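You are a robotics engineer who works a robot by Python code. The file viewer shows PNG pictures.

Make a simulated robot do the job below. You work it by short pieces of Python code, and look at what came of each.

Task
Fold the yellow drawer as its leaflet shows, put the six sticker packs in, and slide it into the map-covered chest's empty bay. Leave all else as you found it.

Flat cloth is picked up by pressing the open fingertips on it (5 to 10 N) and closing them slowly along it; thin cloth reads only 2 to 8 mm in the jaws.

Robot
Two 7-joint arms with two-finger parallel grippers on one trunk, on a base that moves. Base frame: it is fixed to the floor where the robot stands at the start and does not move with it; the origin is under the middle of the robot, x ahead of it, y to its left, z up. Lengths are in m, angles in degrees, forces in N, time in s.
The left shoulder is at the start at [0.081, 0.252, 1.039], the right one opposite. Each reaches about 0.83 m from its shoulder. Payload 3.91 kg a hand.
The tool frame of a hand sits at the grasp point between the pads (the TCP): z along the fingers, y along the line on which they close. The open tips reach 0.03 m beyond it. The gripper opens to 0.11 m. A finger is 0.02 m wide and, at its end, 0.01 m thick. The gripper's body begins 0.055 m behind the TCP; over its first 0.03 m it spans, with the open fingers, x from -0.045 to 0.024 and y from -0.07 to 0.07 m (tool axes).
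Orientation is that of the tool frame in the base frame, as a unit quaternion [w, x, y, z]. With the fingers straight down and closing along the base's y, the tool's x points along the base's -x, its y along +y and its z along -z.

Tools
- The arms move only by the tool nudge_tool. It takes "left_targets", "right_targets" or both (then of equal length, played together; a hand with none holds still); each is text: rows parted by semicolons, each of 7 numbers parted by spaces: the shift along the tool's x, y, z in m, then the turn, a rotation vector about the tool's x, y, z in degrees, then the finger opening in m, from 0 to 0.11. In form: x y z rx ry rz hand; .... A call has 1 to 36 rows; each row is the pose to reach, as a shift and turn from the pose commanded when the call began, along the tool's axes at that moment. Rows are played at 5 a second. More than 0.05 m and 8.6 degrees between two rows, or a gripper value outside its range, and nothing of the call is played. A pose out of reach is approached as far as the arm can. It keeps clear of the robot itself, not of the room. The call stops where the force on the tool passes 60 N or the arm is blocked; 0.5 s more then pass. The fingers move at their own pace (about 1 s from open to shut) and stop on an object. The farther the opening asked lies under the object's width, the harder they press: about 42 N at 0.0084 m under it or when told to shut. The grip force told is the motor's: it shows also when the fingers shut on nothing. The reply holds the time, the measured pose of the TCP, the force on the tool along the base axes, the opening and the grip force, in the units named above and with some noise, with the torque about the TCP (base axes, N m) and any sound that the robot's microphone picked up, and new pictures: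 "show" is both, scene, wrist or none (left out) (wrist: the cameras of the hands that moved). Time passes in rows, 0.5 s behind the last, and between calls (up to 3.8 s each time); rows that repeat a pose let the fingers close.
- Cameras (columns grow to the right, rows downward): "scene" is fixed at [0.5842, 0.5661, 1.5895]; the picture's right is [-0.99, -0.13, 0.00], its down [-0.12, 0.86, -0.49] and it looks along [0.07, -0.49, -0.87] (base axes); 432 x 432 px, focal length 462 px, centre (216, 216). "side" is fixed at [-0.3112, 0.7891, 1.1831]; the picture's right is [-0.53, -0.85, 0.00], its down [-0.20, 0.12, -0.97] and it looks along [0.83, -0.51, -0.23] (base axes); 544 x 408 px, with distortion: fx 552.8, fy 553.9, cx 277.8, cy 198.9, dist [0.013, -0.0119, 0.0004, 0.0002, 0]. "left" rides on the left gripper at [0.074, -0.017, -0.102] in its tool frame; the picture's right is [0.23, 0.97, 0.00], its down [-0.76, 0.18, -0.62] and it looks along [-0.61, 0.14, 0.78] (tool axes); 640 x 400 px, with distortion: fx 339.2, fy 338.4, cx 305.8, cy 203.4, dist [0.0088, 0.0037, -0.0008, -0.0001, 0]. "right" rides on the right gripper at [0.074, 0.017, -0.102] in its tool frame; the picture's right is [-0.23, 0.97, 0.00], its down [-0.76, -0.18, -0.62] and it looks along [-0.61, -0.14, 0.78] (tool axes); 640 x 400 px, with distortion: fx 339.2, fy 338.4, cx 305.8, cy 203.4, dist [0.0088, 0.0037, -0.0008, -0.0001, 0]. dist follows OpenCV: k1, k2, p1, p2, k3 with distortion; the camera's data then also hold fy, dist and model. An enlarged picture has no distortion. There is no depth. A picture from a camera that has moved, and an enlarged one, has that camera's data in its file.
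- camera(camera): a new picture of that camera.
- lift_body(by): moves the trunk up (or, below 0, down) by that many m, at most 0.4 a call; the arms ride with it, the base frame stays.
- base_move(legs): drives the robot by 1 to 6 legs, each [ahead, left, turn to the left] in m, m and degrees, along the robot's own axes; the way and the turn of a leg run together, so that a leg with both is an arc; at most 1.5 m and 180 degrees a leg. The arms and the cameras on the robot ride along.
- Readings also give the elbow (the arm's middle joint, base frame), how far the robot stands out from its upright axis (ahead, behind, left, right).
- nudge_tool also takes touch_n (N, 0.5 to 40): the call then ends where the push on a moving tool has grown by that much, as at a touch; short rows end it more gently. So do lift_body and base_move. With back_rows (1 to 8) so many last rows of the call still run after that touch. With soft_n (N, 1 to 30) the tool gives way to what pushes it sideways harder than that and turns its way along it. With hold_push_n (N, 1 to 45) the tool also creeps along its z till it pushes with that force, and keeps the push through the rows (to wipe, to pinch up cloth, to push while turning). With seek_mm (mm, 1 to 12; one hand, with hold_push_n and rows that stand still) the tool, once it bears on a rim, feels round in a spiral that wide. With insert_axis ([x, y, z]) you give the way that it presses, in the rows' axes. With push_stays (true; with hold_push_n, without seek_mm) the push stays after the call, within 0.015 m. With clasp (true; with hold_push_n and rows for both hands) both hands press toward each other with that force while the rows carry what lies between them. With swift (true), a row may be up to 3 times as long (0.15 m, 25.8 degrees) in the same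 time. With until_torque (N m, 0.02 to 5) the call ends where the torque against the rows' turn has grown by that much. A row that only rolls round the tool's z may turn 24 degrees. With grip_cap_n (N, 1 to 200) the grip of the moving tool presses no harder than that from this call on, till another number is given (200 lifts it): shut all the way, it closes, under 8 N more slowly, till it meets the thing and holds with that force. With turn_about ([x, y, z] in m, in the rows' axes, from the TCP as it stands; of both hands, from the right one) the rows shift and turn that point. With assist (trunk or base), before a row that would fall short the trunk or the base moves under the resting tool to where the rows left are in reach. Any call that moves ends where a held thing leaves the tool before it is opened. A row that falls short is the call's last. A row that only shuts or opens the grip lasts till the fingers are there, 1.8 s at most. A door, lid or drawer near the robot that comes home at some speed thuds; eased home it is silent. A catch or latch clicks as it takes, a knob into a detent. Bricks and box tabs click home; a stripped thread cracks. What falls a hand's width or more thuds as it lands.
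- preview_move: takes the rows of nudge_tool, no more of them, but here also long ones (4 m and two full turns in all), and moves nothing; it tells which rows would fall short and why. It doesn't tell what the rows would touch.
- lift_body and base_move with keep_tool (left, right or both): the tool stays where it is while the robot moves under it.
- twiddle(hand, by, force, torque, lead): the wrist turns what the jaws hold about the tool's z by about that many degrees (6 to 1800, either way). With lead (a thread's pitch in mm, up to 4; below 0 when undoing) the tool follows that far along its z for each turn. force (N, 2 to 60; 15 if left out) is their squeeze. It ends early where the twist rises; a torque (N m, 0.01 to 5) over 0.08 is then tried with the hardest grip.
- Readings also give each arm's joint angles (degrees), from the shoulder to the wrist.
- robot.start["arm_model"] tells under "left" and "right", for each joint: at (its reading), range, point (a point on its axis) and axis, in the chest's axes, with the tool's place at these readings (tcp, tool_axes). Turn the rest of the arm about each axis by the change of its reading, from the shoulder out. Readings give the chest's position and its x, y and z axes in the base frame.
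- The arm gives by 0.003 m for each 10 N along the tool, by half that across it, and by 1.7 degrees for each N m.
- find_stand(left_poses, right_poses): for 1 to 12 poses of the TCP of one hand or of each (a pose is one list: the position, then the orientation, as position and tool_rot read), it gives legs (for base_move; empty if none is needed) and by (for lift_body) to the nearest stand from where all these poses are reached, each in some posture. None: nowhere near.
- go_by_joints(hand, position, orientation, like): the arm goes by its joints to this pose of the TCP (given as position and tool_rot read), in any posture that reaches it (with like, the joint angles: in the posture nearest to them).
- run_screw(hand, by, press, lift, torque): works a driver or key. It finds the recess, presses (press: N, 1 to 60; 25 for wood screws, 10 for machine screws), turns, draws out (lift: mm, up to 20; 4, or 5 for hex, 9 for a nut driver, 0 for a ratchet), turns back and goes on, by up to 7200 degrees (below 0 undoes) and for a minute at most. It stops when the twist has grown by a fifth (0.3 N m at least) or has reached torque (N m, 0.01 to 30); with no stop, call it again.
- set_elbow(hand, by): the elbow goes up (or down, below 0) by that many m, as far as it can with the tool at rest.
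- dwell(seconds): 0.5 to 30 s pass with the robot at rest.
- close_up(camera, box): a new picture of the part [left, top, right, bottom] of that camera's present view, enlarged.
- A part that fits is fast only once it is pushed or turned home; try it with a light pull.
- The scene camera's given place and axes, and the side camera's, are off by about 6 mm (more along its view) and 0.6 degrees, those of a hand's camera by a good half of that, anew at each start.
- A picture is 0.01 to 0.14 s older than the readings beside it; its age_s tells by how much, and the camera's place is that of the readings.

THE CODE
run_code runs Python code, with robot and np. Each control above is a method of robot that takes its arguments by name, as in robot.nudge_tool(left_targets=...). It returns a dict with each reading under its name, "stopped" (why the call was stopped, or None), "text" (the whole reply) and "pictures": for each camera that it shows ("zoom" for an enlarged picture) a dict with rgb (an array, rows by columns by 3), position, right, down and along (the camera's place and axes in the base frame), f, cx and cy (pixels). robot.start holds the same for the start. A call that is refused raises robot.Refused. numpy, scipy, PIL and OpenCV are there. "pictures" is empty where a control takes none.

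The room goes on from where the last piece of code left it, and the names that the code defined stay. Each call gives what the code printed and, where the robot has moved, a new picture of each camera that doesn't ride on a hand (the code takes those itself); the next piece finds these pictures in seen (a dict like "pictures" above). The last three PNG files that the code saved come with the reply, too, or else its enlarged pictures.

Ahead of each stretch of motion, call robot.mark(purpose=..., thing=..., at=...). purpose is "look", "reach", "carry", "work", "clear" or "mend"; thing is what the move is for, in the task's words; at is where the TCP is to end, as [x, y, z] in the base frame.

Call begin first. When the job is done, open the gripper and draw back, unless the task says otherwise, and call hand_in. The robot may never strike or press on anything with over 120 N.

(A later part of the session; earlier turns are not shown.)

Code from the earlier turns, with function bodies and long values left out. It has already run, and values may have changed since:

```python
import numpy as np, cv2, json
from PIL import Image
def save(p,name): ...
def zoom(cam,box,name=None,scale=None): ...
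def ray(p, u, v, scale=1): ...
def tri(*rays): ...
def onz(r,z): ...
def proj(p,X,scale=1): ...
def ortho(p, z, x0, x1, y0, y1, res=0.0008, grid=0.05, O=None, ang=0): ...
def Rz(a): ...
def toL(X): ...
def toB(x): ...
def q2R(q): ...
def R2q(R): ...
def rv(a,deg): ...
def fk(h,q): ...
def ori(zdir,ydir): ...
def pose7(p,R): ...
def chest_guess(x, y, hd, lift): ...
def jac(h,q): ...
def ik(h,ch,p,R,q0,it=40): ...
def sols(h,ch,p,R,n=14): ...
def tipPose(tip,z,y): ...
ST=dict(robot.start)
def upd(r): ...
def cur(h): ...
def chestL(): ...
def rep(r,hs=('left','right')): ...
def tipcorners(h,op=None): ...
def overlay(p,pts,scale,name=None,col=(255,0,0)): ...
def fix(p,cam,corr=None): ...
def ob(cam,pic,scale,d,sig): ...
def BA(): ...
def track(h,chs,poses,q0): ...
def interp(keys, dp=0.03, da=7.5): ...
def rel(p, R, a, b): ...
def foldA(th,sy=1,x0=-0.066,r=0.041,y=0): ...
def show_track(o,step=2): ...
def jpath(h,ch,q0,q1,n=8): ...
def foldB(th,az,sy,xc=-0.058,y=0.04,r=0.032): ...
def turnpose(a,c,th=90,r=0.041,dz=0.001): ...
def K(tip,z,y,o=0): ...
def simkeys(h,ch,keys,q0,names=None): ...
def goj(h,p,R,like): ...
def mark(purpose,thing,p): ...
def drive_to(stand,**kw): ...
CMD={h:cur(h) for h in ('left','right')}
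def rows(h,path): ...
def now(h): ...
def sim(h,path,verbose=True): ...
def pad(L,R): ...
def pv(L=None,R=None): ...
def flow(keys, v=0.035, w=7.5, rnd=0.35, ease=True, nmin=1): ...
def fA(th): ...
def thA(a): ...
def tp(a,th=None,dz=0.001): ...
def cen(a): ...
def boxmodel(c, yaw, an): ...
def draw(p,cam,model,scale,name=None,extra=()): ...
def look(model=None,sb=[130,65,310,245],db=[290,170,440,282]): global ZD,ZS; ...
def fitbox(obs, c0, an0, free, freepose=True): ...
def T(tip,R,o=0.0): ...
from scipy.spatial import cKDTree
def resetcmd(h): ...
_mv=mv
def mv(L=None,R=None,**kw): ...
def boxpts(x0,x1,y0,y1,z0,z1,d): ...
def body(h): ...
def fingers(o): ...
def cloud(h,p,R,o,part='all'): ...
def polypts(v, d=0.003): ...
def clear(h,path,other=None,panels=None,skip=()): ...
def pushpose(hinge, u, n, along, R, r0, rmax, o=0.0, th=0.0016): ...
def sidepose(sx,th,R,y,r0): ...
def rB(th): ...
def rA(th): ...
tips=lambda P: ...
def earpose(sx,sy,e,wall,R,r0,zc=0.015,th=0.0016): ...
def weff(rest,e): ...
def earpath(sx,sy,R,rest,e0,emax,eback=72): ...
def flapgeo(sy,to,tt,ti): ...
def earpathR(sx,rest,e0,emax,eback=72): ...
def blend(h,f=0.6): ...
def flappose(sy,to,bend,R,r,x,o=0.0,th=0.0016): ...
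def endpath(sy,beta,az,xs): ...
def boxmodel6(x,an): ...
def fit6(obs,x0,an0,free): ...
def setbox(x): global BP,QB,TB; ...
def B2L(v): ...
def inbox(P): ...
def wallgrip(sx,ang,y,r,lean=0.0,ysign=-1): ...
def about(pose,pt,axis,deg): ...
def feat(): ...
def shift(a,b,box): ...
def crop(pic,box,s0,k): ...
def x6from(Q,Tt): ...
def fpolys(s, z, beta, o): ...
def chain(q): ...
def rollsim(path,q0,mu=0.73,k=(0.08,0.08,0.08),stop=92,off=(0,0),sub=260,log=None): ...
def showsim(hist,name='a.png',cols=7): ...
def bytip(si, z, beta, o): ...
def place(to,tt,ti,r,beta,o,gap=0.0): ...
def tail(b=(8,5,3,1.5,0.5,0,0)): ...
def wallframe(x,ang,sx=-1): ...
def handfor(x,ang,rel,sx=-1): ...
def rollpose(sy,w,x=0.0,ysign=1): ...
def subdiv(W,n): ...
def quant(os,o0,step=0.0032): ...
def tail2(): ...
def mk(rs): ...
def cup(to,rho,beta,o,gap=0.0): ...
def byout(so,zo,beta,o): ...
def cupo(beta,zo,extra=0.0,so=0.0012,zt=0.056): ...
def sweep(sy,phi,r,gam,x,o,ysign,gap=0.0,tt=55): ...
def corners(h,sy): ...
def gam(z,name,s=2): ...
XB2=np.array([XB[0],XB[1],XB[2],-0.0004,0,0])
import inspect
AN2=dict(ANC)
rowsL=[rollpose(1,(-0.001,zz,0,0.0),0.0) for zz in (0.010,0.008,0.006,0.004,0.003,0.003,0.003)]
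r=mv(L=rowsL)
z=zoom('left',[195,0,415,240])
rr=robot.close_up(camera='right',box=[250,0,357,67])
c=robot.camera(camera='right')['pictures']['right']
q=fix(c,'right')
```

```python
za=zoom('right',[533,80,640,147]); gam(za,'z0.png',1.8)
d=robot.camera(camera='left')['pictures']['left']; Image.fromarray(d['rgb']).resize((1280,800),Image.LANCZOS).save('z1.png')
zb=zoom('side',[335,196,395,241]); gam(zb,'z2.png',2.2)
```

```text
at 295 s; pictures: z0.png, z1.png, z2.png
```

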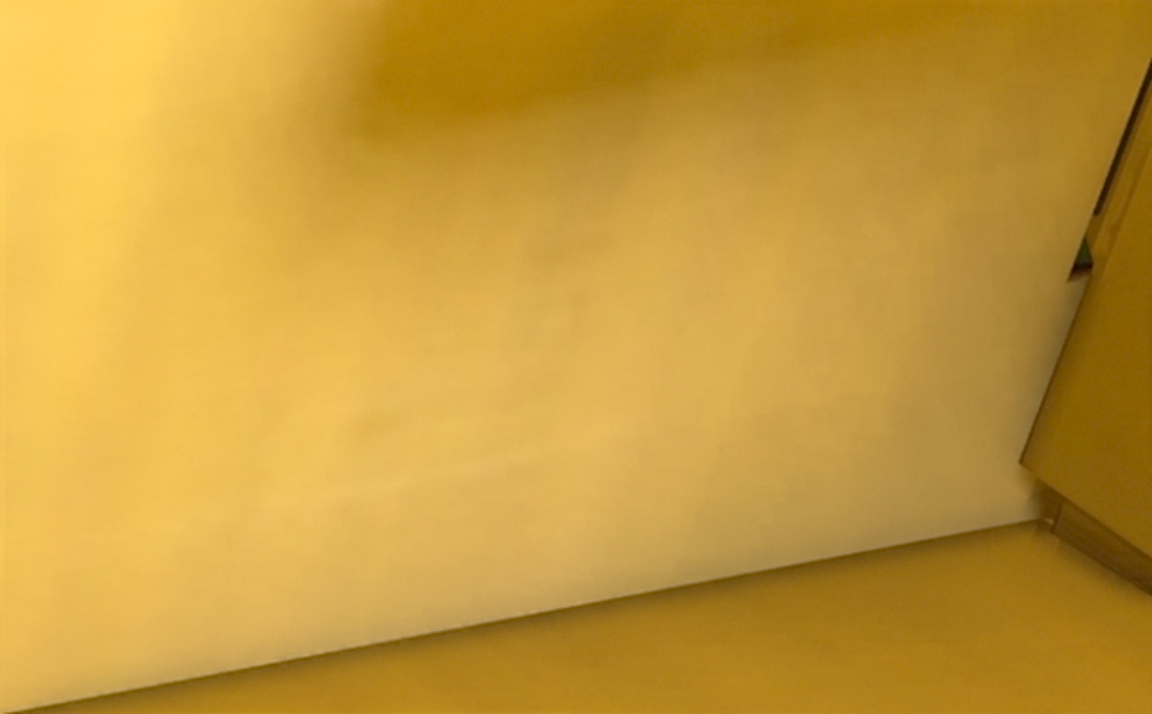

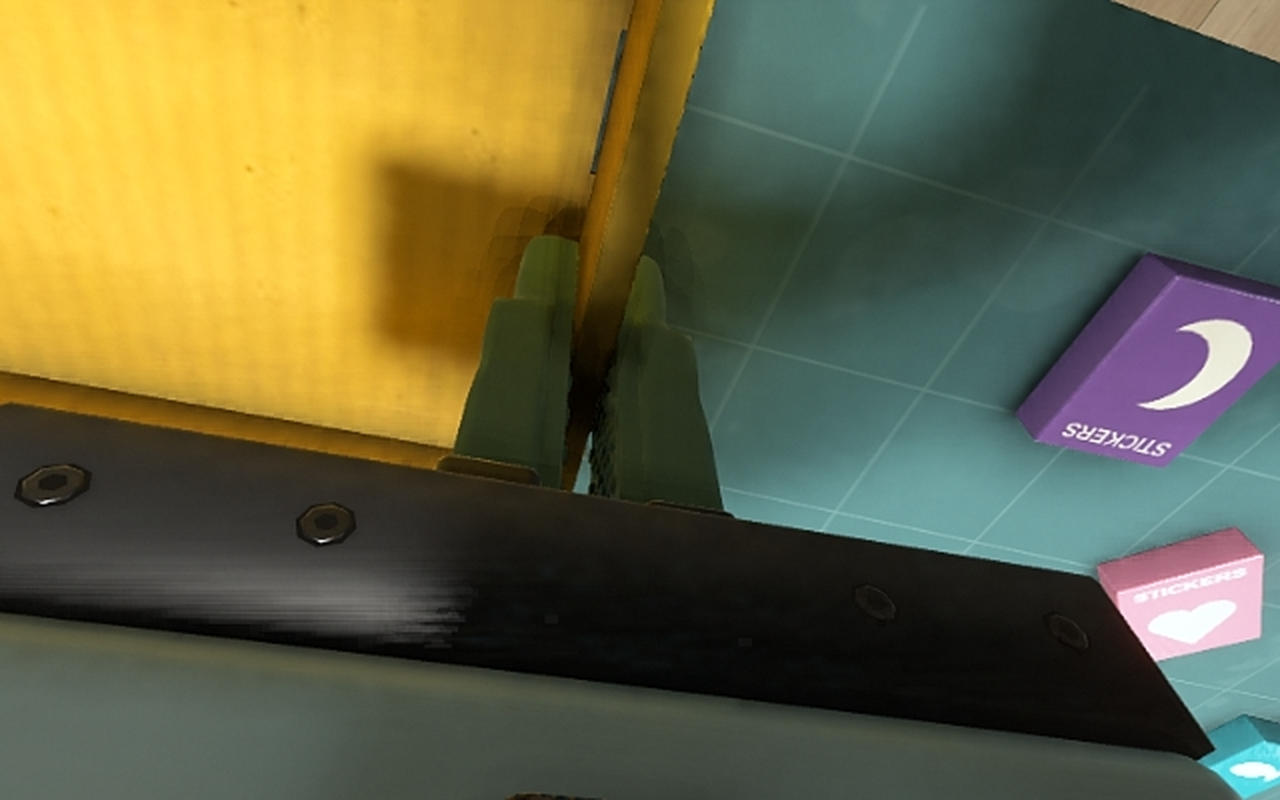

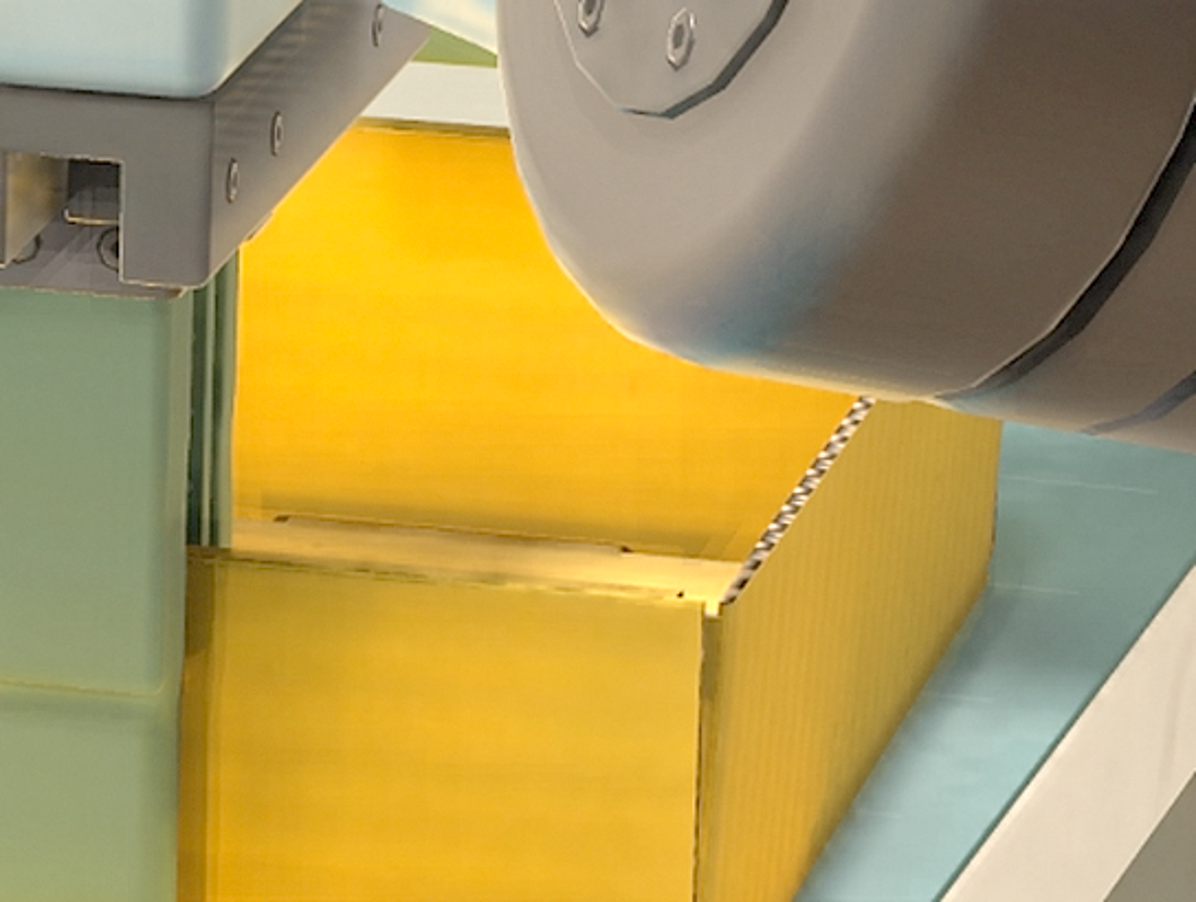

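```python
print(robot.start['arm_model']['right']['range']); print(robot.start['arm_model']['left']['range'])
XB3=XB2.copy(); XB3[1]+=0.001; setbox(XB3); MC2=boxmodel6(XB3,AN2)
walls=np.vstack([polypts(v) for k,v in MC2.items() if k in('A','B','il','ir','ol','or','tl','tr')]); tw=cKDTree(walls)
tl_=cKDTree(cloud('left',*cur('left'),0.006))
res=[]
for yaw in (0,20,40,60,75,90):
  for th in (15,20,25,30,35,40):
    for az in (-90,-105,-120):
      for x0 in (-0.015,0,0.015):
        a=np.radians(az); t=np.radians(th); back=np.array([np.sin(t)*np.cos(a),np.sin(t)*np.sin(a),np.cos(t)])
        R=QB@ori(-back,[-np.sin(np.radians(yaw)),np.cos(np.radians(yaw)),0])
        for y0 in np.arange(0.07,-0.03,-0.005):
            p,_,_=T(B2L([x0,y0,0.0016]),R); C=cloud('right',p,R,0.0); dz=0.0012-C[:,2].min(); C[:,2]+=dz
            dl=tl_.query(C[::2],distance_upper_bound=0.03)[0].min()
            if dl>0.010:
                dw=tw.query(C[::2],distance_upper_bound=0.03)[0].min()
                if dw>0.007: res.append((round(y0,3),yaw,th,az,x0,round(min(dl,1),3),round(min(dw,1),3)))
                break
res.sort(reverse=True)
for q_ in res[:25]: print(q_)
```

```text
[[-66.0, 170.0], [-23.0, 147.0], [-147.0, 147.0], [2.0, 144.0], [-164.0, 164.0], [-115.0, 115.0], [-172.0, 172.0]]
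[[-66.0, 170.0], [-23.0, 147.0], [-147.0, 147.0], [2.0, 144.0], [-164.0, 164.0], [-115.0, 115.0], [-172.0, 172.0]]
(np.float64(0.045), 60, 40, -120, -0.015, np.float64(0.012), np.float64(0.01))
(np.float64(0.045), 40, 40, -90, -0.015, np.float64(0.01), np.float64(0.014))
(np.float64(0.045), 40, 40, -120, -0.015, np.float64(0.011), np.float64(0.014))
(np.float64(0.04), 40, 40, -105, 0, np.float64(0.012), np.float64(0.01))
(np.float64(0.04), 40, 40, -105, -0.015, np.float64(0.014), np.float64(0.016))
(np.float64(0.04), 20, 40, -120, -0.015, np.float64(0.013), np.float64(0.014))
(np.float64(0.035), 90, 35, -90, 0.015, np.float64(0.013), np.float64(0.007))
(np.float64(0.035), 90, 35, -90, 0, np.float64(0.013), np.float64(0.007))
(np.float64(0.035), 90, 35, -90, -0.015, np.float64(0.013), np.float64(0.007))
(np.float64(0.035), 75, 35, -90, 0.015, np.float64(0.01), np.float64(0.008))
(np.float64(0.035), 75, 35, -90, 0, np.float64(0.011), np.float64(0.008))
(np.float64(0.035), 75, 35, -90, -0.015, np.float64(0.011), np.float64(0.01))
(np.float64(0.035), 75, 35, -105, -0.015, np.float64(0.011), np.float64(0.012))
(np.float64(0.035), 75, 35, -120, -0.015, np.float64(0.01), np.float64(0.011))
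(np.float64(0.035), 60, 35, -105, -0.015, np.float64(0.01), np.float64(0.011))
(np.float64(0.035), 60, 35, -120, -0.015, np.float64(0.011), np.float64(0.016))
(np.float64(0.035), 40, 40, -120, 0, np.float64(0.011), np.float64(0.014))
(np.float64(0.035), 40, 35, -90, -0.015, np.float64(0.01), np.float64(0.017))
(np.float64(0.035), 20, 40, -120, 0, np.float64(0.011), np.float64(0.01))
(np.float64(0.035), 20, 35, -120, -0.015, np.float64(0.011), np.float64(0.016))
(np.float64(0.03), 90, 35, -120, -0.015, np.float64(0.012), np.float64(0.012))
(np.float64(0.03), 60, 35, -90, 0, np.float64(0.014), np.float64(0.011))
(np.float64(0.03), 60, 35, -90, -0.015, np.float64(0.014), np.float64(0.015))
(np.float64(0.03), 60, 35, -105, 0, np.float64(0.011), np.float64(0.011))
(np.float64(0.03), 40, 40, -120, 0.015, np.float64(0.013), np.float64(0.008))
at 295 s; pictures: none, as the robot has not moved
```

```python
def presspose(yaw,th,az,x0,y0,dz,o):
    a=np.radians(az); t=np.radians(th); back=np.array([np.sin(t)*np.cos(a),np.sin(t)*np.sin(a),np.cos(t)])
    R=QB@ori(-back,[-np.sin(np.radians(yaw)),np.cos(np.radians(yaw)),0])
    p,_,_=T(B2L([x0,y0,0.0016]),R); C=cloud('right',p,R,o); p=p+[0,0,0.0012-C[:,2].min()+dz]; return (p,R,o)
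pp=lambda dz,y0=0.03:presspose(60,35,-115,-0.003,y0,dz,0.0)
k0=now('right'); k1=pp(0.066,-0.02); k2=pp(0.02,0.022); k3=pp(0.003)
PR=flow([k0,k1,k2,k3],v=0.03,w=8); PR=[(p,R,0.0) for p,R,o in PR]
print(len(PR)); pv(R=PR); clear('right',PR,panels=MC2,skip=('base',))
o=sim('right',PR)
oL=sim('left',[now('left')]); print(oL[0][2].round(3)); print(o[-1][2].round(3))
```

```text
13
sim right 13 rows; end q [ 42.  11. -28.  73.  55. -83. -62.] maxerr 0.0003 elbow y min -0.094 wrist y min -0.117 end elbow [-0.39 -0.06  0.18]
preview: every row is in reach
clearance {'hand': 0.014, 'table': 0.004, 'wall': 0.091, 'Ar': 0.024, 'B': 0.007, 'Br': 0.008, 'or': 0.005, 'tr': 0.007, 'ir': 0.008}
sim right 13 rows; end q [ 42.  11. -28.  73.  55. -83. -62.] maxerr 0.0003 elbow y min -0.094 wrist y min -0.117 end elbow [-0.39 -0.06  0.18]
sim left 1 rows; end q [  46.  -10.  -35.   66.   13. -101.   61.] maxerr 0.0001 elbow y min 0.375 wrist y min 0.116 end elbow [-0.19  0.38  0.2 ]
[[-0.388  0.457  0.446]
 [-0.361  0.522  0.446]
 [-0.314  0.485  0.366]
 [-0.194  0.375  0.196]
 [-0.136  0.292  0.186]
 [-0.03   0.116  0.224]
 [-0.03   0.115  0.169]]
[[-0.525  0.12   0.446]
 [-0.551  0.055  0.446]
 [-0.51   0.019  0.362]
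 [-0.388 -0.063  0.179]
 [-0.287 -0.073  0.164]
 [-0.08  -0.069  0.191]
 [-0.068 -0.04   0.146]]
at 295 s; pictures: scene, side
```

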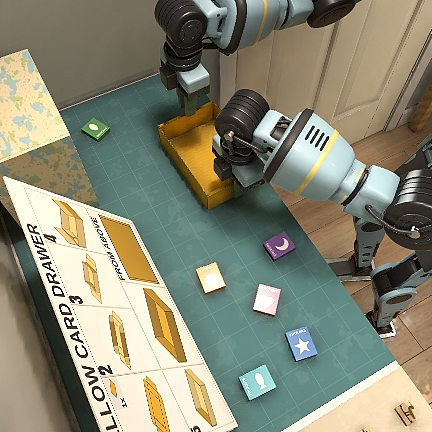

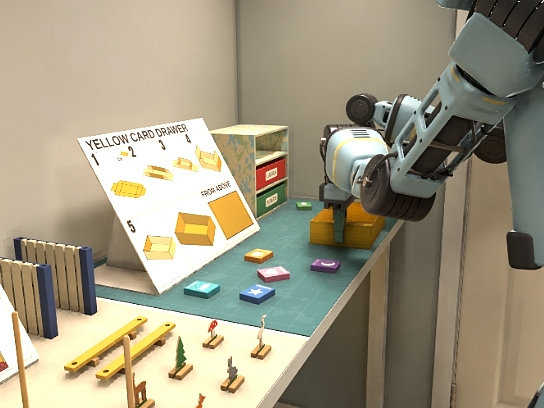

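```python
pp=lambda dz,y0=0.026:presspose(60,31,-112,-0.002,y0,dz,0.0)
k0=now('right'); k1=pp(0.066,-0.015); k2=pp(0.02,0.02); k3=pp(0.003)
PR=flow([k0,k1,k2,k3],v=0.03,w=8); PR=[(p,R,0.0) for p,R,o in PR]
ok=pv(R=PR); c_=clear('right',PR,panels=MC2,skip=('base',))
if ok and min(v for k,v in c_.items() if k!='table')>0.008:
    PR+= [pp(dz) for dz in (0.0,-0.002,-0.004,-0.006,-0.006)]
    mark('reach',"the yellow drawer's floor, to hold it down",PR[-1][0])
    r=mv(R=PR); CMD['right']=PR[-1][:2]
    za=zoom('right',[320,0,640,200]); gam(za,'z0.png',1.8)
    ZD=zoom('side',[290,170,440,282],'z2.png',2)
```

```text
sim right 13 rows; end q [ 44.  10. -30.  71.  53. -85. -60.] maxerr 0.0002 elbow y min -0.091 wrist y min -0.103 end elbow [-0.38 -0.06  0.19]
preview: every row is in reach
clearance {'hand': 0.012, 'table': 0.004, 'wall': 0.105, 'Ar': 0.024, 'B': 0.015, 'Br': 0.016, 'or': 0.013, 'tr': 0.013, 'ir': 0.013}
right off by [-1.4  1.3  5.5] mm 0.47 deg
t 298.8 stopped: None
right tcp [-0.0361  0.0296  0.0321] tip [-0.0307  0.0443  0.0065] z [ 0.181  0.489 -0.854] y [-0.898  0.435  0.059] 
    F [-1.5  0.2 17.2] T [0.1  0.08 0.01] open 0.0 grip 32.5 elbow [-0.378 -0.066  0.187] q [44.0, 10.3, -30.1, 70.9, 53.1, -84.2, -60.8]
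  | right joints allow a turn about the tool's z of: [190.0, -120.0]
at 299 s; pictures: scene, side, z0.png, z2.png
```

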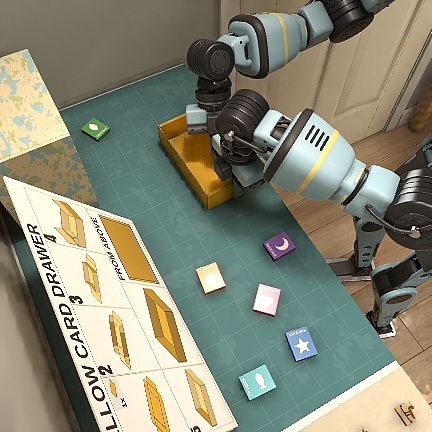

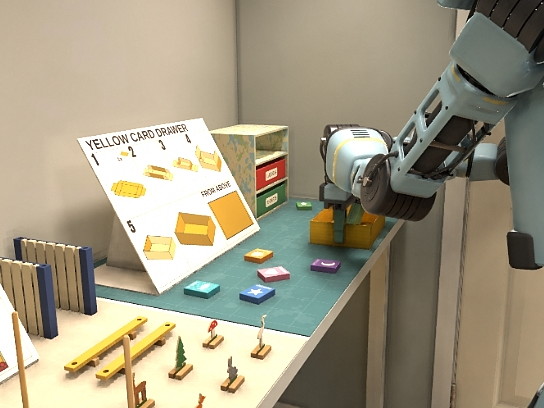

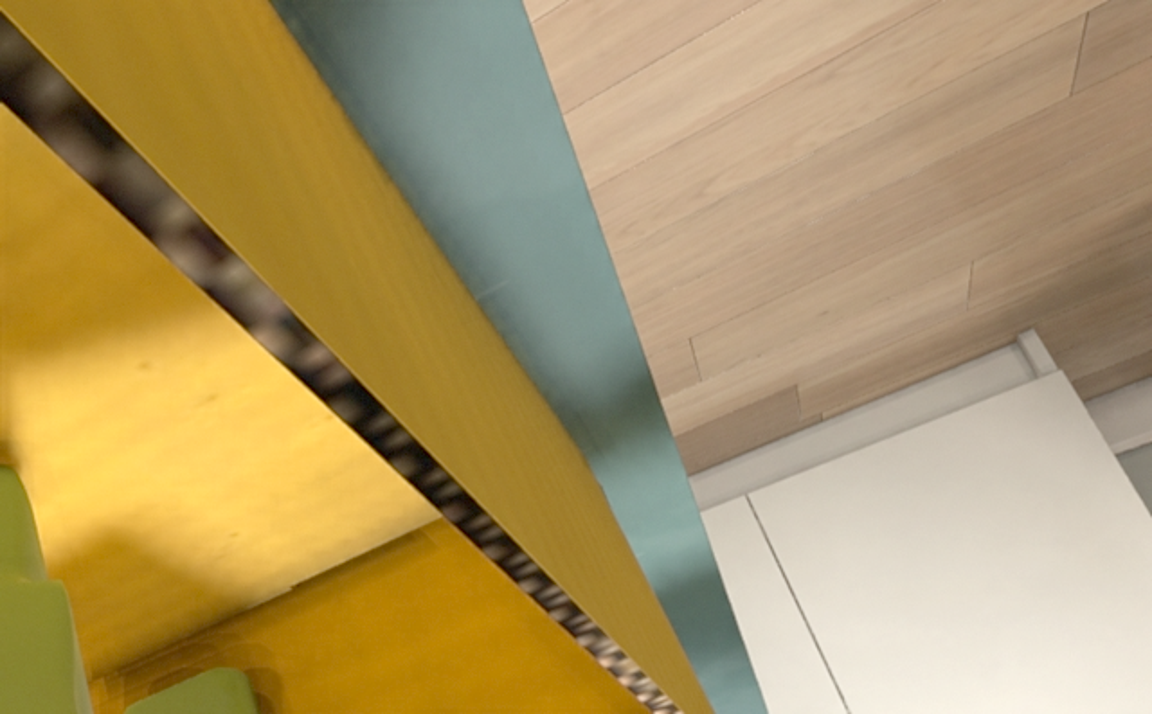

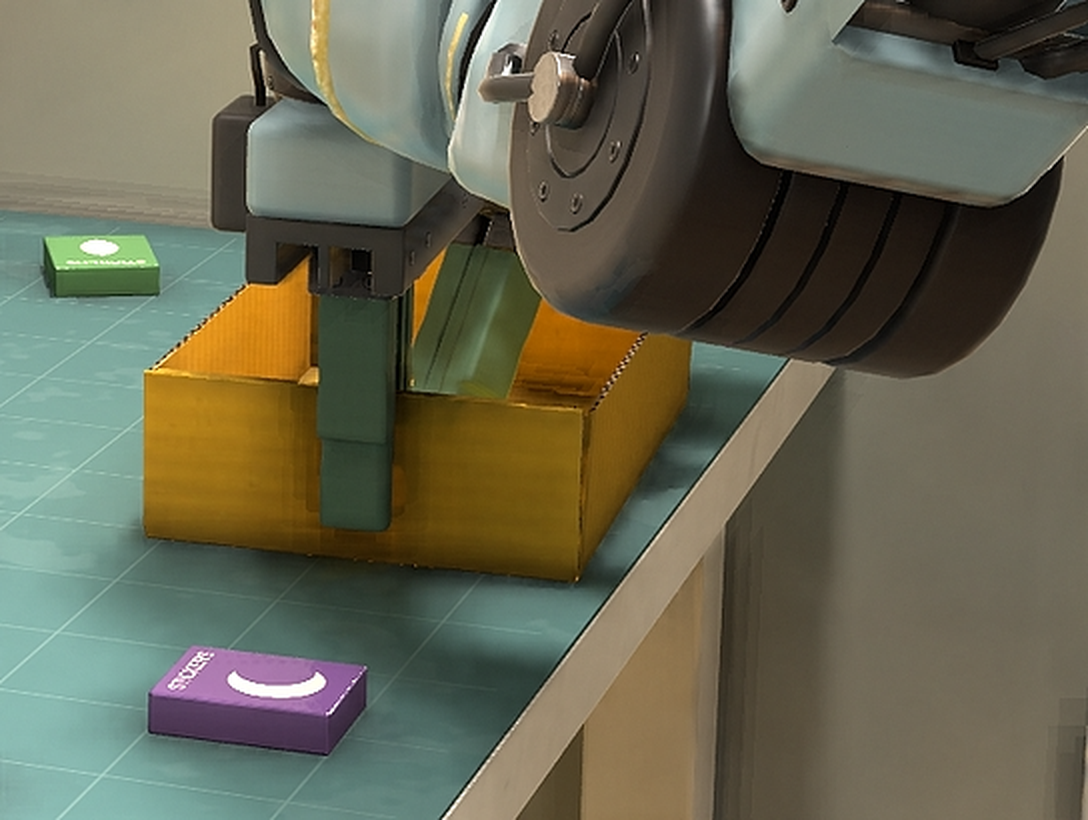

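```python
FB=[335,128,455,203]
za0=zoom('right',FB); gam(za0,'z1.png',1.8)
zs=(0.006,0.009,0.012,0.015,0.018,0.020,0.022,0.024,0.024)
rowsL=[rollpose(1,(-0.001,zz,0,0.0),0.0) for zz in zs]
rowsR=[pp(dz) for dz in (-0.0075,-0.009,-0.0105)+(-0.0105,)*6]
mark('work',"the yellow drawer's left tabs, checked by a light pull",rowsL[-1][0])
r=mv(L=rowsL,R=rowsR,grip_cap_n=10); CMD['left']=rowsL[-1][:2]; CMD['right']=rowsR[-1][:2]
za=zoom('right',FB); gam(za,'z2.png',1.8)
z=zoom('left',[195,0,415,240]); gam(z,'z0.png',1.8)
```

```text
left off by [ 0.2 -0.4 -4.7] mm 0.67 deg
  (cmd reset to measured)
right off by [2.  2.9 9.5] mm 0.87 deg
t 301.0 stopped: None
left tcp [-0.03    0.116   0.0501] tip [-0.0301  0.1158  0.0201] z [-0.004 -0.005 -1.   ] y [-0.048  0.999 -0.005] 
    F [  3.6  -6.  -15. ] T [-0.07 -0.01  0.02] open 0.0063 grip 9.8 elbow [-0.19   0.375  0.195] q [46.1, -9.4, -34.8, 69.2, 13.7, -103.4, 61.7]
right tcp [-0.0327  0.0312  0.0316] tip [-0.0273  0.0461  0.0061] z [ 0.18   0.496 -0.849] y [-0.9    0.432  0.062] 
    F [-6.4  2.9 21.7] T [0.26 0.1  0.01] open 0.0 grip 32.3 elbow [-0.378 -0.062  0.188] q [44.1, 10.1, -30.1, 70.7, 53.5, -84.3, -61.0]
  | left joints allow a turn about the tool's z of: [260.0, -30.0]
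  | right joints allow a turn about the tool's z of: [190.0, -120.0]
at 301 s; pictures: scene, side, z1.png, z2.png, z0.png
```

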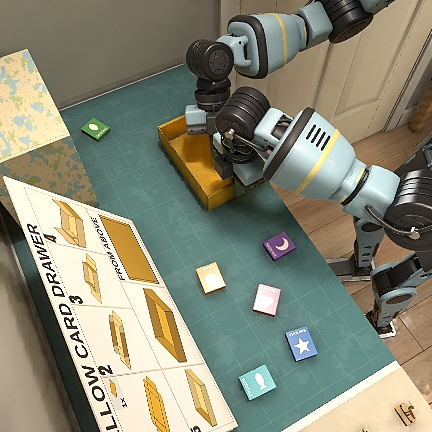

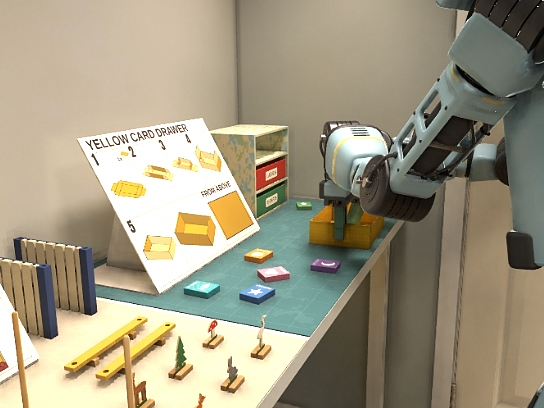

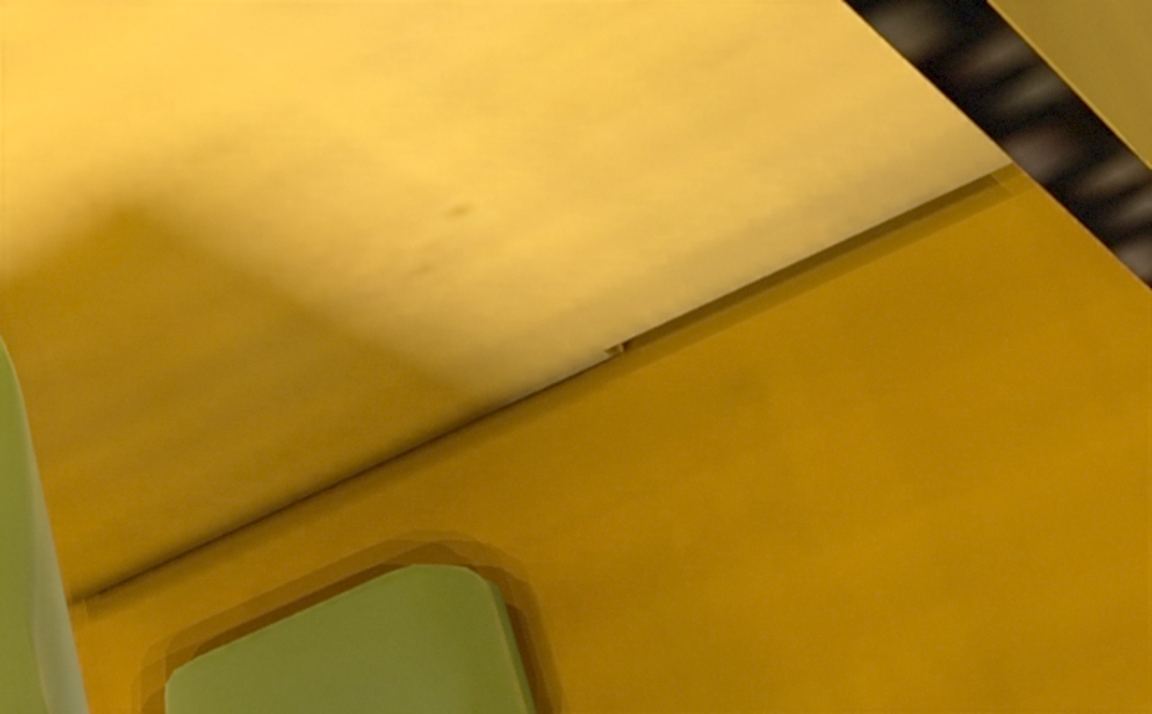

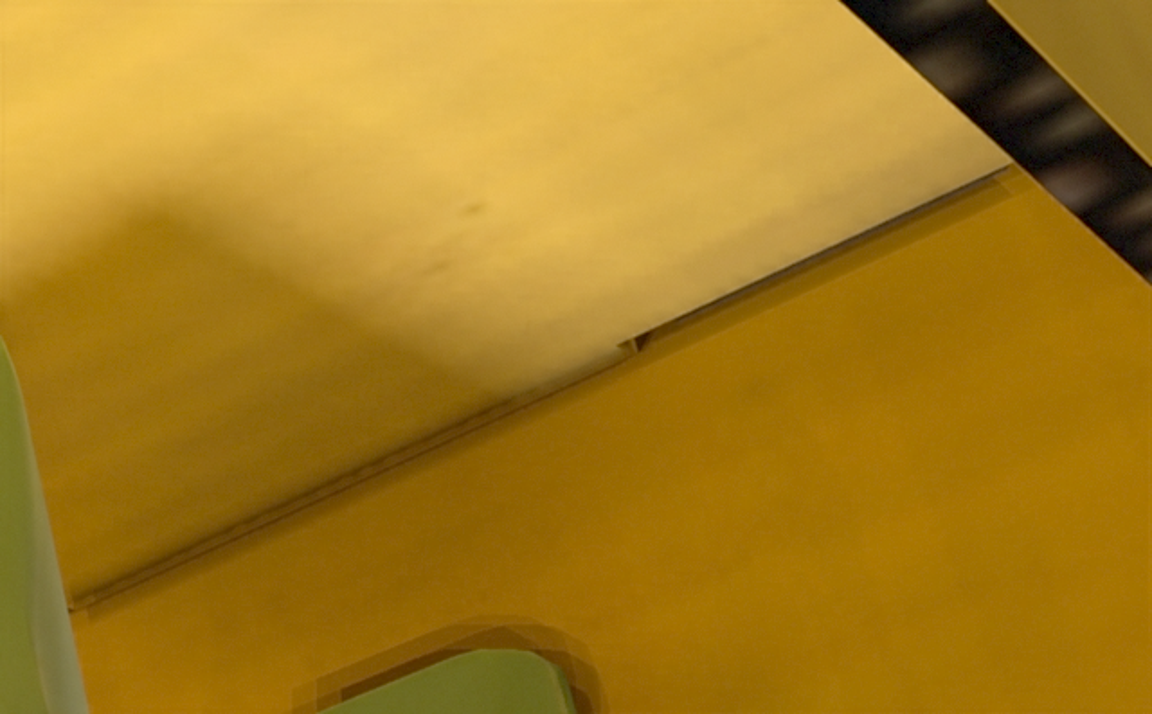

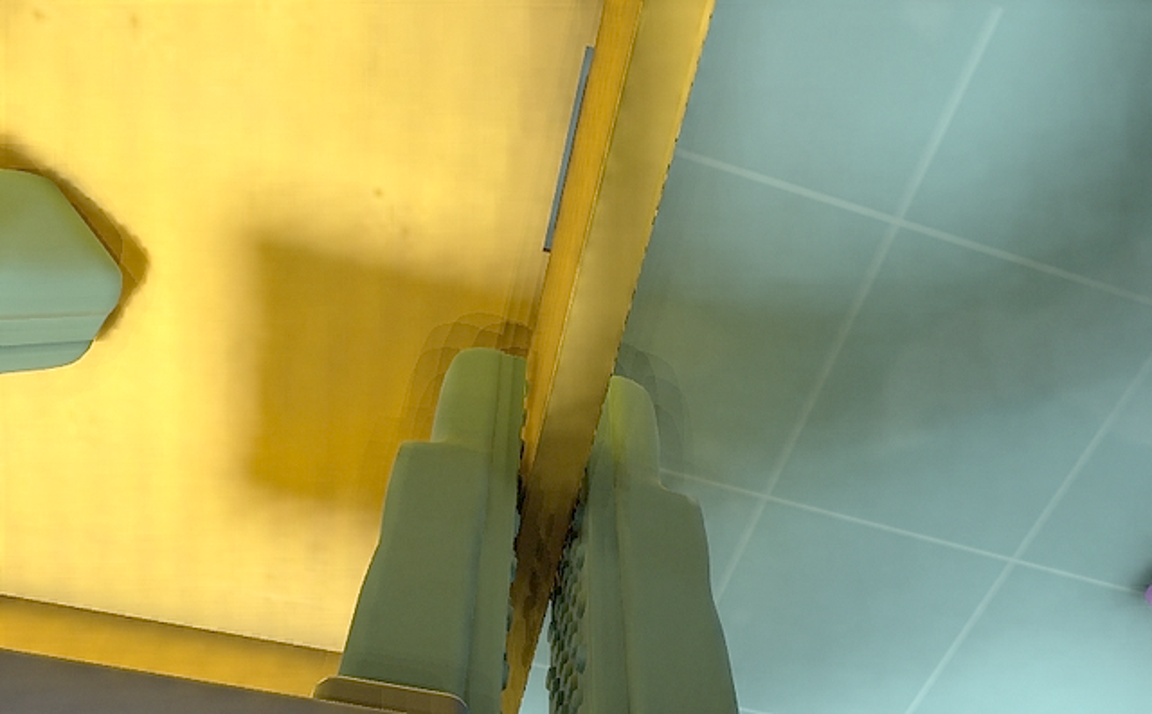

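```python
zs=(0.024,0.025,0.0265,0.028,0.0295,0.031,0.032,0.032)
rowsL=[rollpose(1,(-0.002,zz,0,0.0),0.0) for zz in zs]
def ppx(dz,dx): p,R,o=pp(dz); return (p+[dx,0,0],R,o)
rowsR=[ppx(dz,dx) for dz,dx in ((-0.012,-0.001),(-0.0135,-0.002),(-0.015,-0.003),(-0.0165,-0.0035),(-0.0175,-0.004),(-0.018,-0.004),(-0.018,-0.004),(-0.018,-0.004))]
mark('work',"the yellow drawer's left tabs, checked by a pull",rowsL[-1][0])
r=mv(L=rowsL,R=rowsR,grip_cap_n=18)
if r['stopped'] is None: CMD['left']=rowsL[-1][:2]; CMD['right']=rowsR[-1][:2]
za=zoom('right',FB); gam(za,'z2.png',1.8)
z=zoom('left',[195,0,415,240]); gam(z,'z0.png',1.8)
ZD=zoom('side',[300,190,400,265],'z1.png',2)
```

```text
(cmd reset to measured)
left off by [ -1.1   0.5 -11.1] mm 0.65 deg
  (cmd reset to measured)
right off by [ 3.3  3.  17.7] mm 1.9 deg
t 302.7 stopped: None
left tcp [-0.0313  0.1159  0.0517] tip [-0.0314  0.1158  0.0217] z [-0.005 -0.003 -1.   ] y [-0.048  0.999 -0.002] 
    F [  3.9  -7.6 -23. ] T [-0.06 -0.01  0.15] open 0.0062 grip 16.5 elbow [-0.193  0.376  0.198] q [46.2, -9.5, -34.8, 69.5, 13.6, -104.0, 61.8]
right tcp [-0.0354  0.0313  0.0323] tip [-0.0296  0.0464  0.007 ] z [ 0.193  0.504 -0.842] y [-0.903  0.427  0.048] 
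    F [-4.   5.  36.3] T [0.41 0.03 0.09] open 0.0 grip 32.5 elbow [-0.379 -0.066  0.182] q [43.6, 10.4, -29.9, 71.5, 53.9, -83.7, -61.7]
  | left joints allow a turn about the tool's z of: [260.0, -30.0]
  | right joints allow a turn about the tool's z of: [190.0, -110.0]
at 303 s; pictures: scene, side, z2.png, z0.png, z1.png
```

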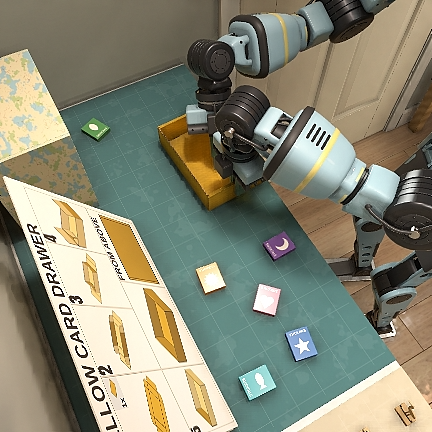

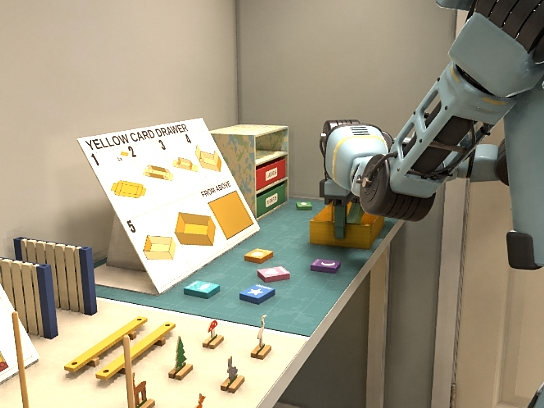

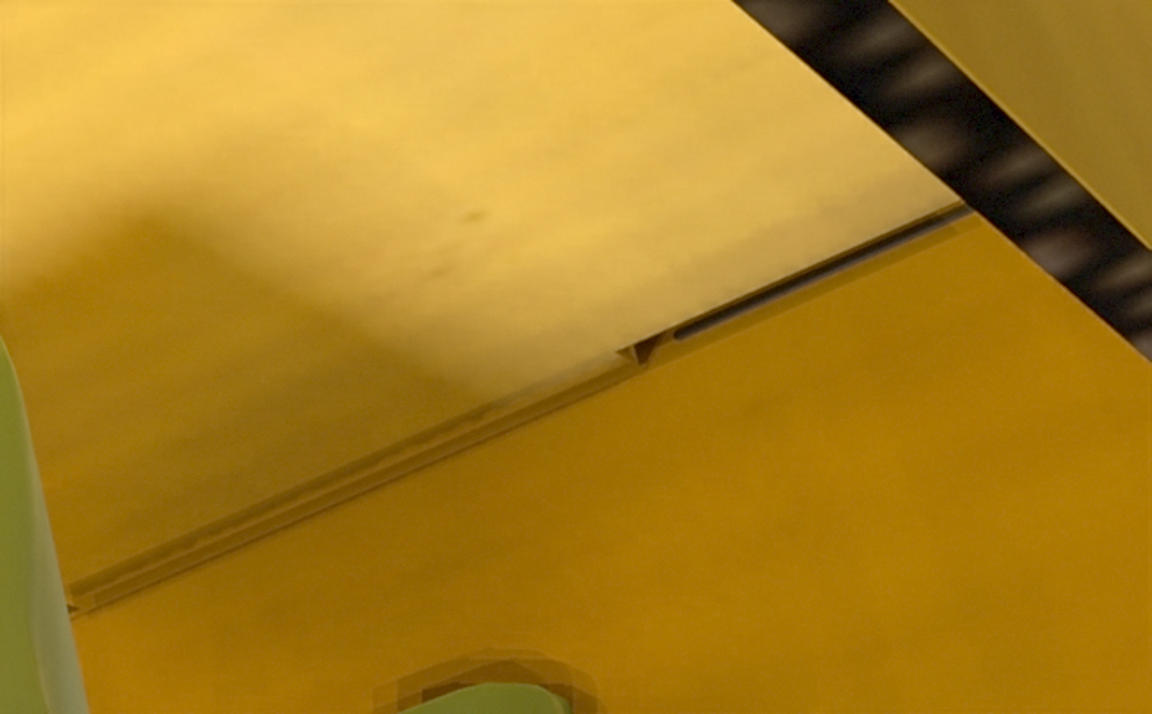

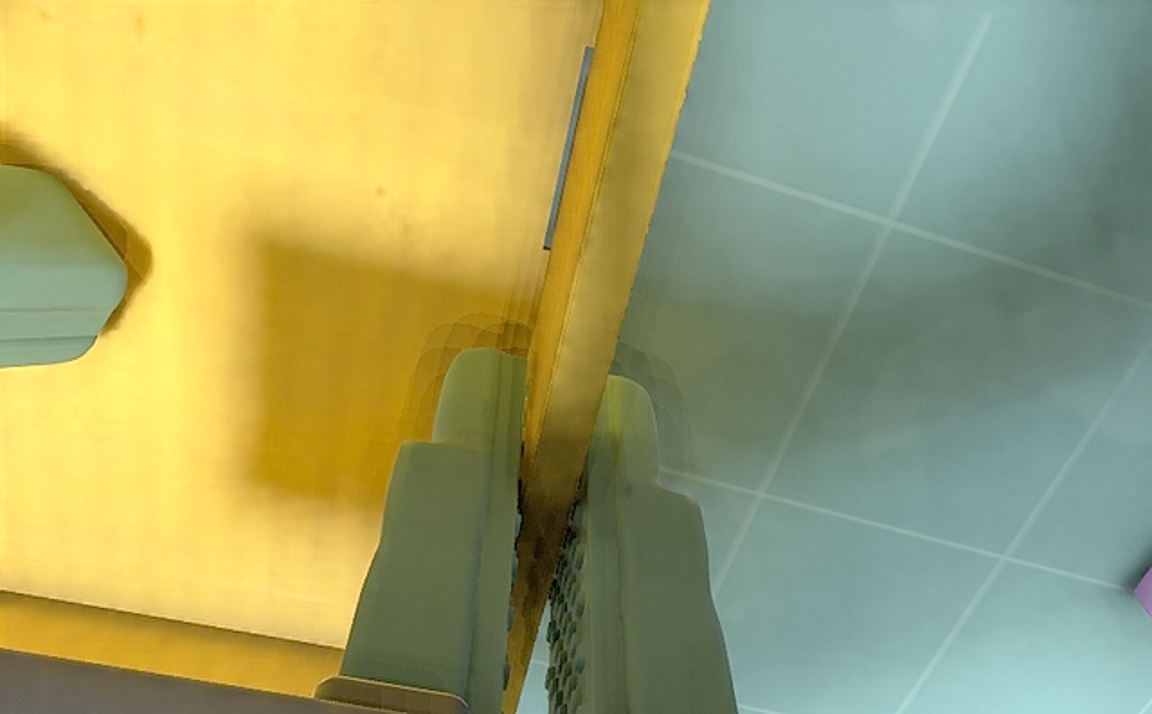

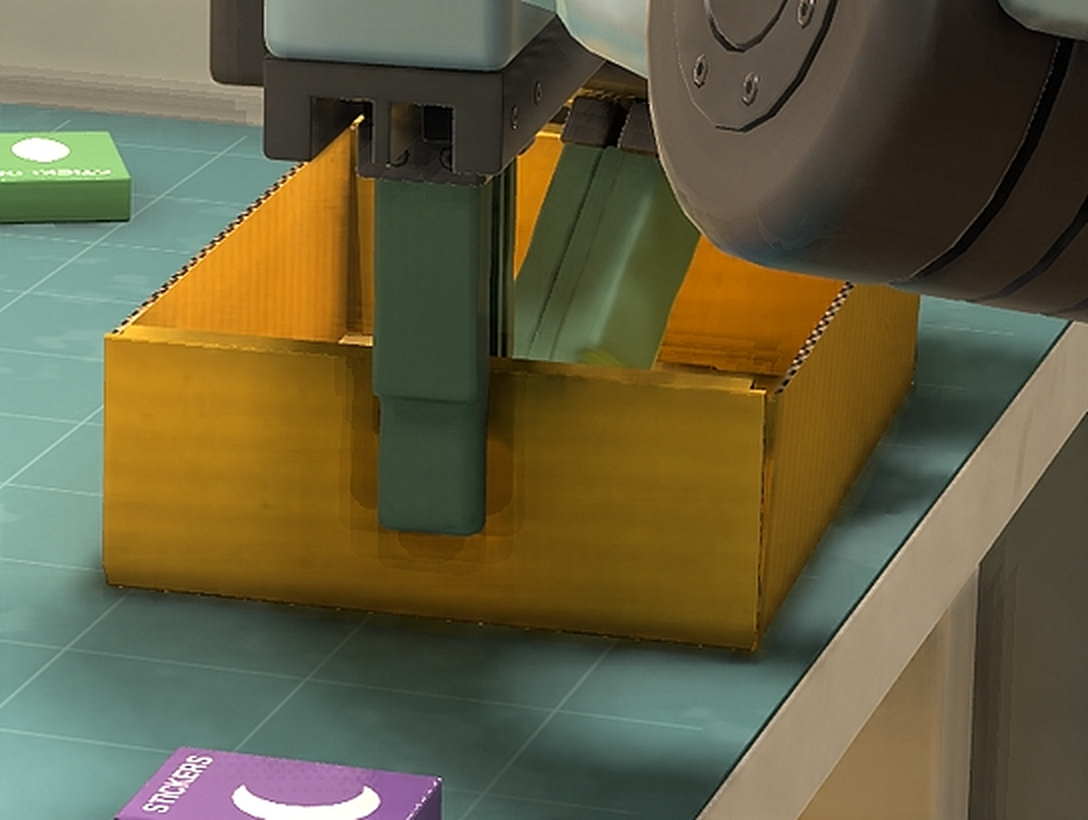

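```python
zs=(0.033,0.034,0.035,0.036,0.036)
rowsL=[rollpose(1,(-0.003,zz,0,0.0),0.0) for zz in zs]
rowsR=[ppx(dz,dx) for dz,dx in ((-0.019,-0.004),(-0.020,-0.004),(-0.021,-0.004),(-0.021,-0.004),(-0.021,-0.004))]
mark('work',"the yellow drawer's left tabs, lifted to seat them anew",rowsL[-1][0])
r=mv(L=rowsL,R=rowsR,grip_cap_n=19)
if r['stopped'] is None: CMD['left']=rowsL[-1][:2]; CMD['right']=rowsR[-1][:2]
za=zoom('right',FB); gam(za,'z2.png',1.8)
ZD=zoom('side',[300,190,400,265],'z1.png',2)
```

```text
(cmd reset to measured)
left off by [ -1.    1.8 -11.5] mm 0.57 deg
  (cmd reset to measured)
right off by [ 3.2  2.8 20.3] mm 1.81 deg
t 303.8 stopped: None
left tcp [-0.0312  0.1162  0.0553] tip [-0.0312  0.1163  0.0253] z [ 0.001  0.002 -1.   ] y [-0.048  0.999  0.002] 
    F [  5.1  -5.7 -26.4] T [-0.01 -0.07  0.07] open 0.0055 grip 18.1 elbow [-0.192  0.374  0.194] q [46.3, -9.6, -34.9, 69.9, 13.3, -104.5, 62.1]
right tcp [-0.0354  0.0311  0.0319] tip [-0.0296  0.0462  0.0066] z [ 0.194  0.502 -0.843] y [-0.902  0.43   0.048] 
    F [-6.6  3.7 41.7] T [0.39 0.04 0.03] open 0.0 grip 32.6 elbow [-0.379 -0.066  0.182] q [43.6, 10.4, -29.8, 71.3, 53.9, -83.6, -61.8]
  | left joints allow a turn about the tool's z of: [260.0, -30.0]
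  | right joints allow a turn about the tool's z of: [190.0, -110.0]
at 304 s; pictures: scene, side, z2.png, z1.png
```

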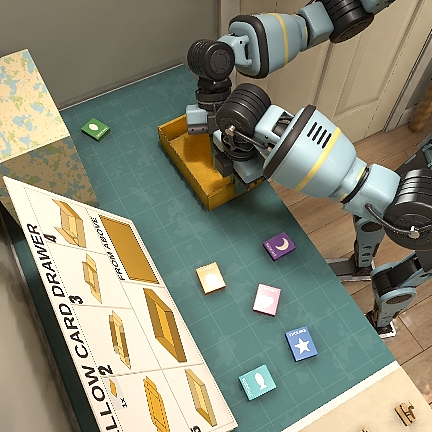

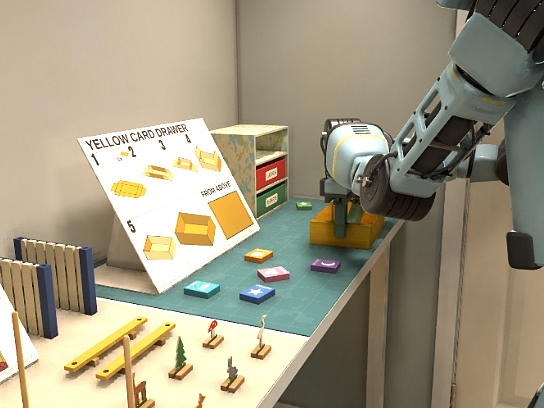

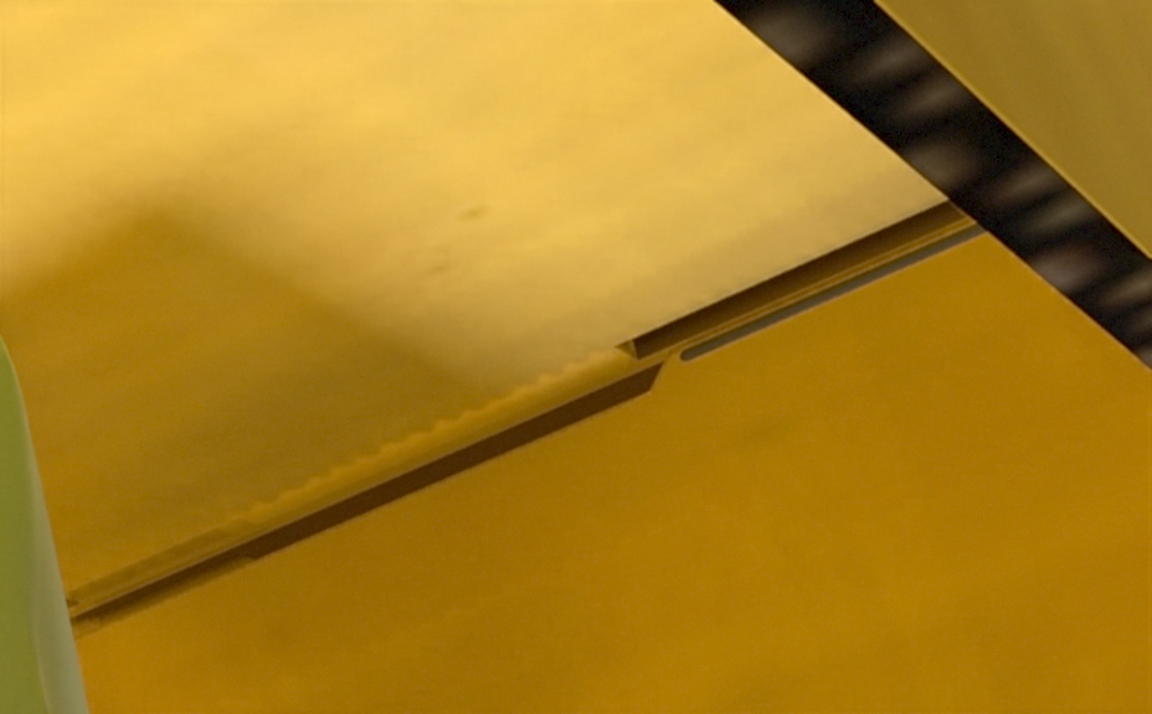

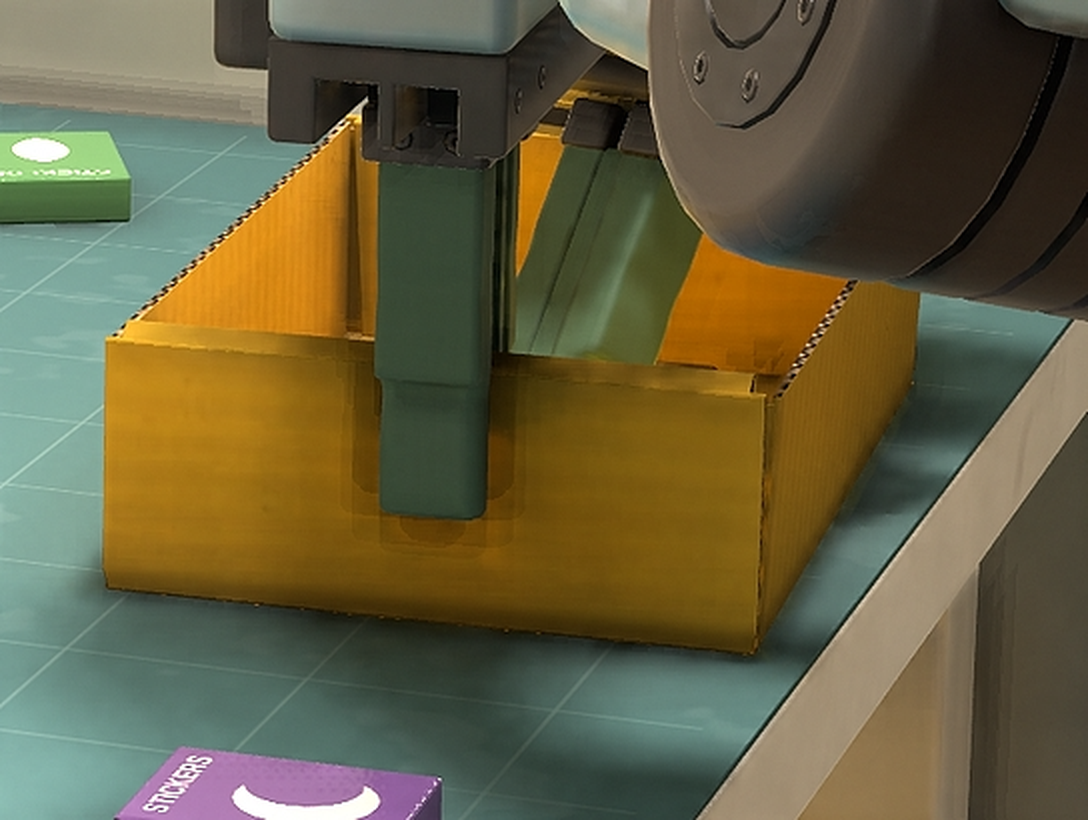

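```python
zs=(0.033,0.029,0.025,0.022,0.019,0.016,0.014,0.012,0.010,0.008,0.008,0.008)
rowsL=[rollpose(1,(-0.0015,zz,0,0.0),0.0) for zz in zs]
rowsR=[ppx(dz,dx) for dz,dx in ((-0.017,-0.0035),(-0.012,-0.002),(-0.008,-0.001),(-0.005,0),(-0.003,0))+((-0.002,0),)*7]
mark('work',"the yellow drawer's left tabs, pressed into their slots",rowsL[-1][0])
r=mv(L=rowsL,R=rowsR)
if r['stopped'] is None: CMD['left']=rowsL[-1][:2]; CMD['right']=rowsR[-1][:2]
za=zoom('right',FB); gam(za,'z2.png',1.8)
ZD=zoom('side',[300,190,400,265],'z1.png',2)
z=zoom('left',[195,0,415,240]); gam(z,'z0.png',1.8)
```

```text
(cmd reset to measured)
left off by [-1.2  0.6 14. ] mm 0.73 deg
right off by [-0.3  3.4  1.9] mm 0.53 deg
t 306.3 stopped: None
left tcp [-0.0314  0.1165  0.0528] tip [-0.0311  0.1165  0.0228] z [ 0.008 -0.    -1.   ] y [-0.048  0.999 -0.001] 
    F [-6.4  8.7 29.7] T [0.36 0.05 0.12] open 0.0062 grip 20.8 elbow [-0.191  0.374  0.196] q [46.3, -9.8, -35.0, 69.1, 12.9, -103.5, 61.9]
right tcp [-0.035   0.0317  0.0325] tip [-0.0296  0.0463  0.0069] z [ 0.182  0.486 -0.855] y [-0.9    0.433  0.054] 
    F [2.6 0.2 4.4] T [ 0.1  -0.1   0.02] open 0.0 grip 32.6 elbow [-0.377 -0.066  0.184] q [44.1, 10.2, -30.4, 70.8, 53.0, -84.0, -60.8]
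  | left joints allow a turn about the tool's z of: [260.0, -30.0]
  | right joints allow a turn about the tool's z of: [190.0, -120.0]
  | heard: click, click
at 306 s; pictures: scene, side, z2.png, z1.png, z0.png
```

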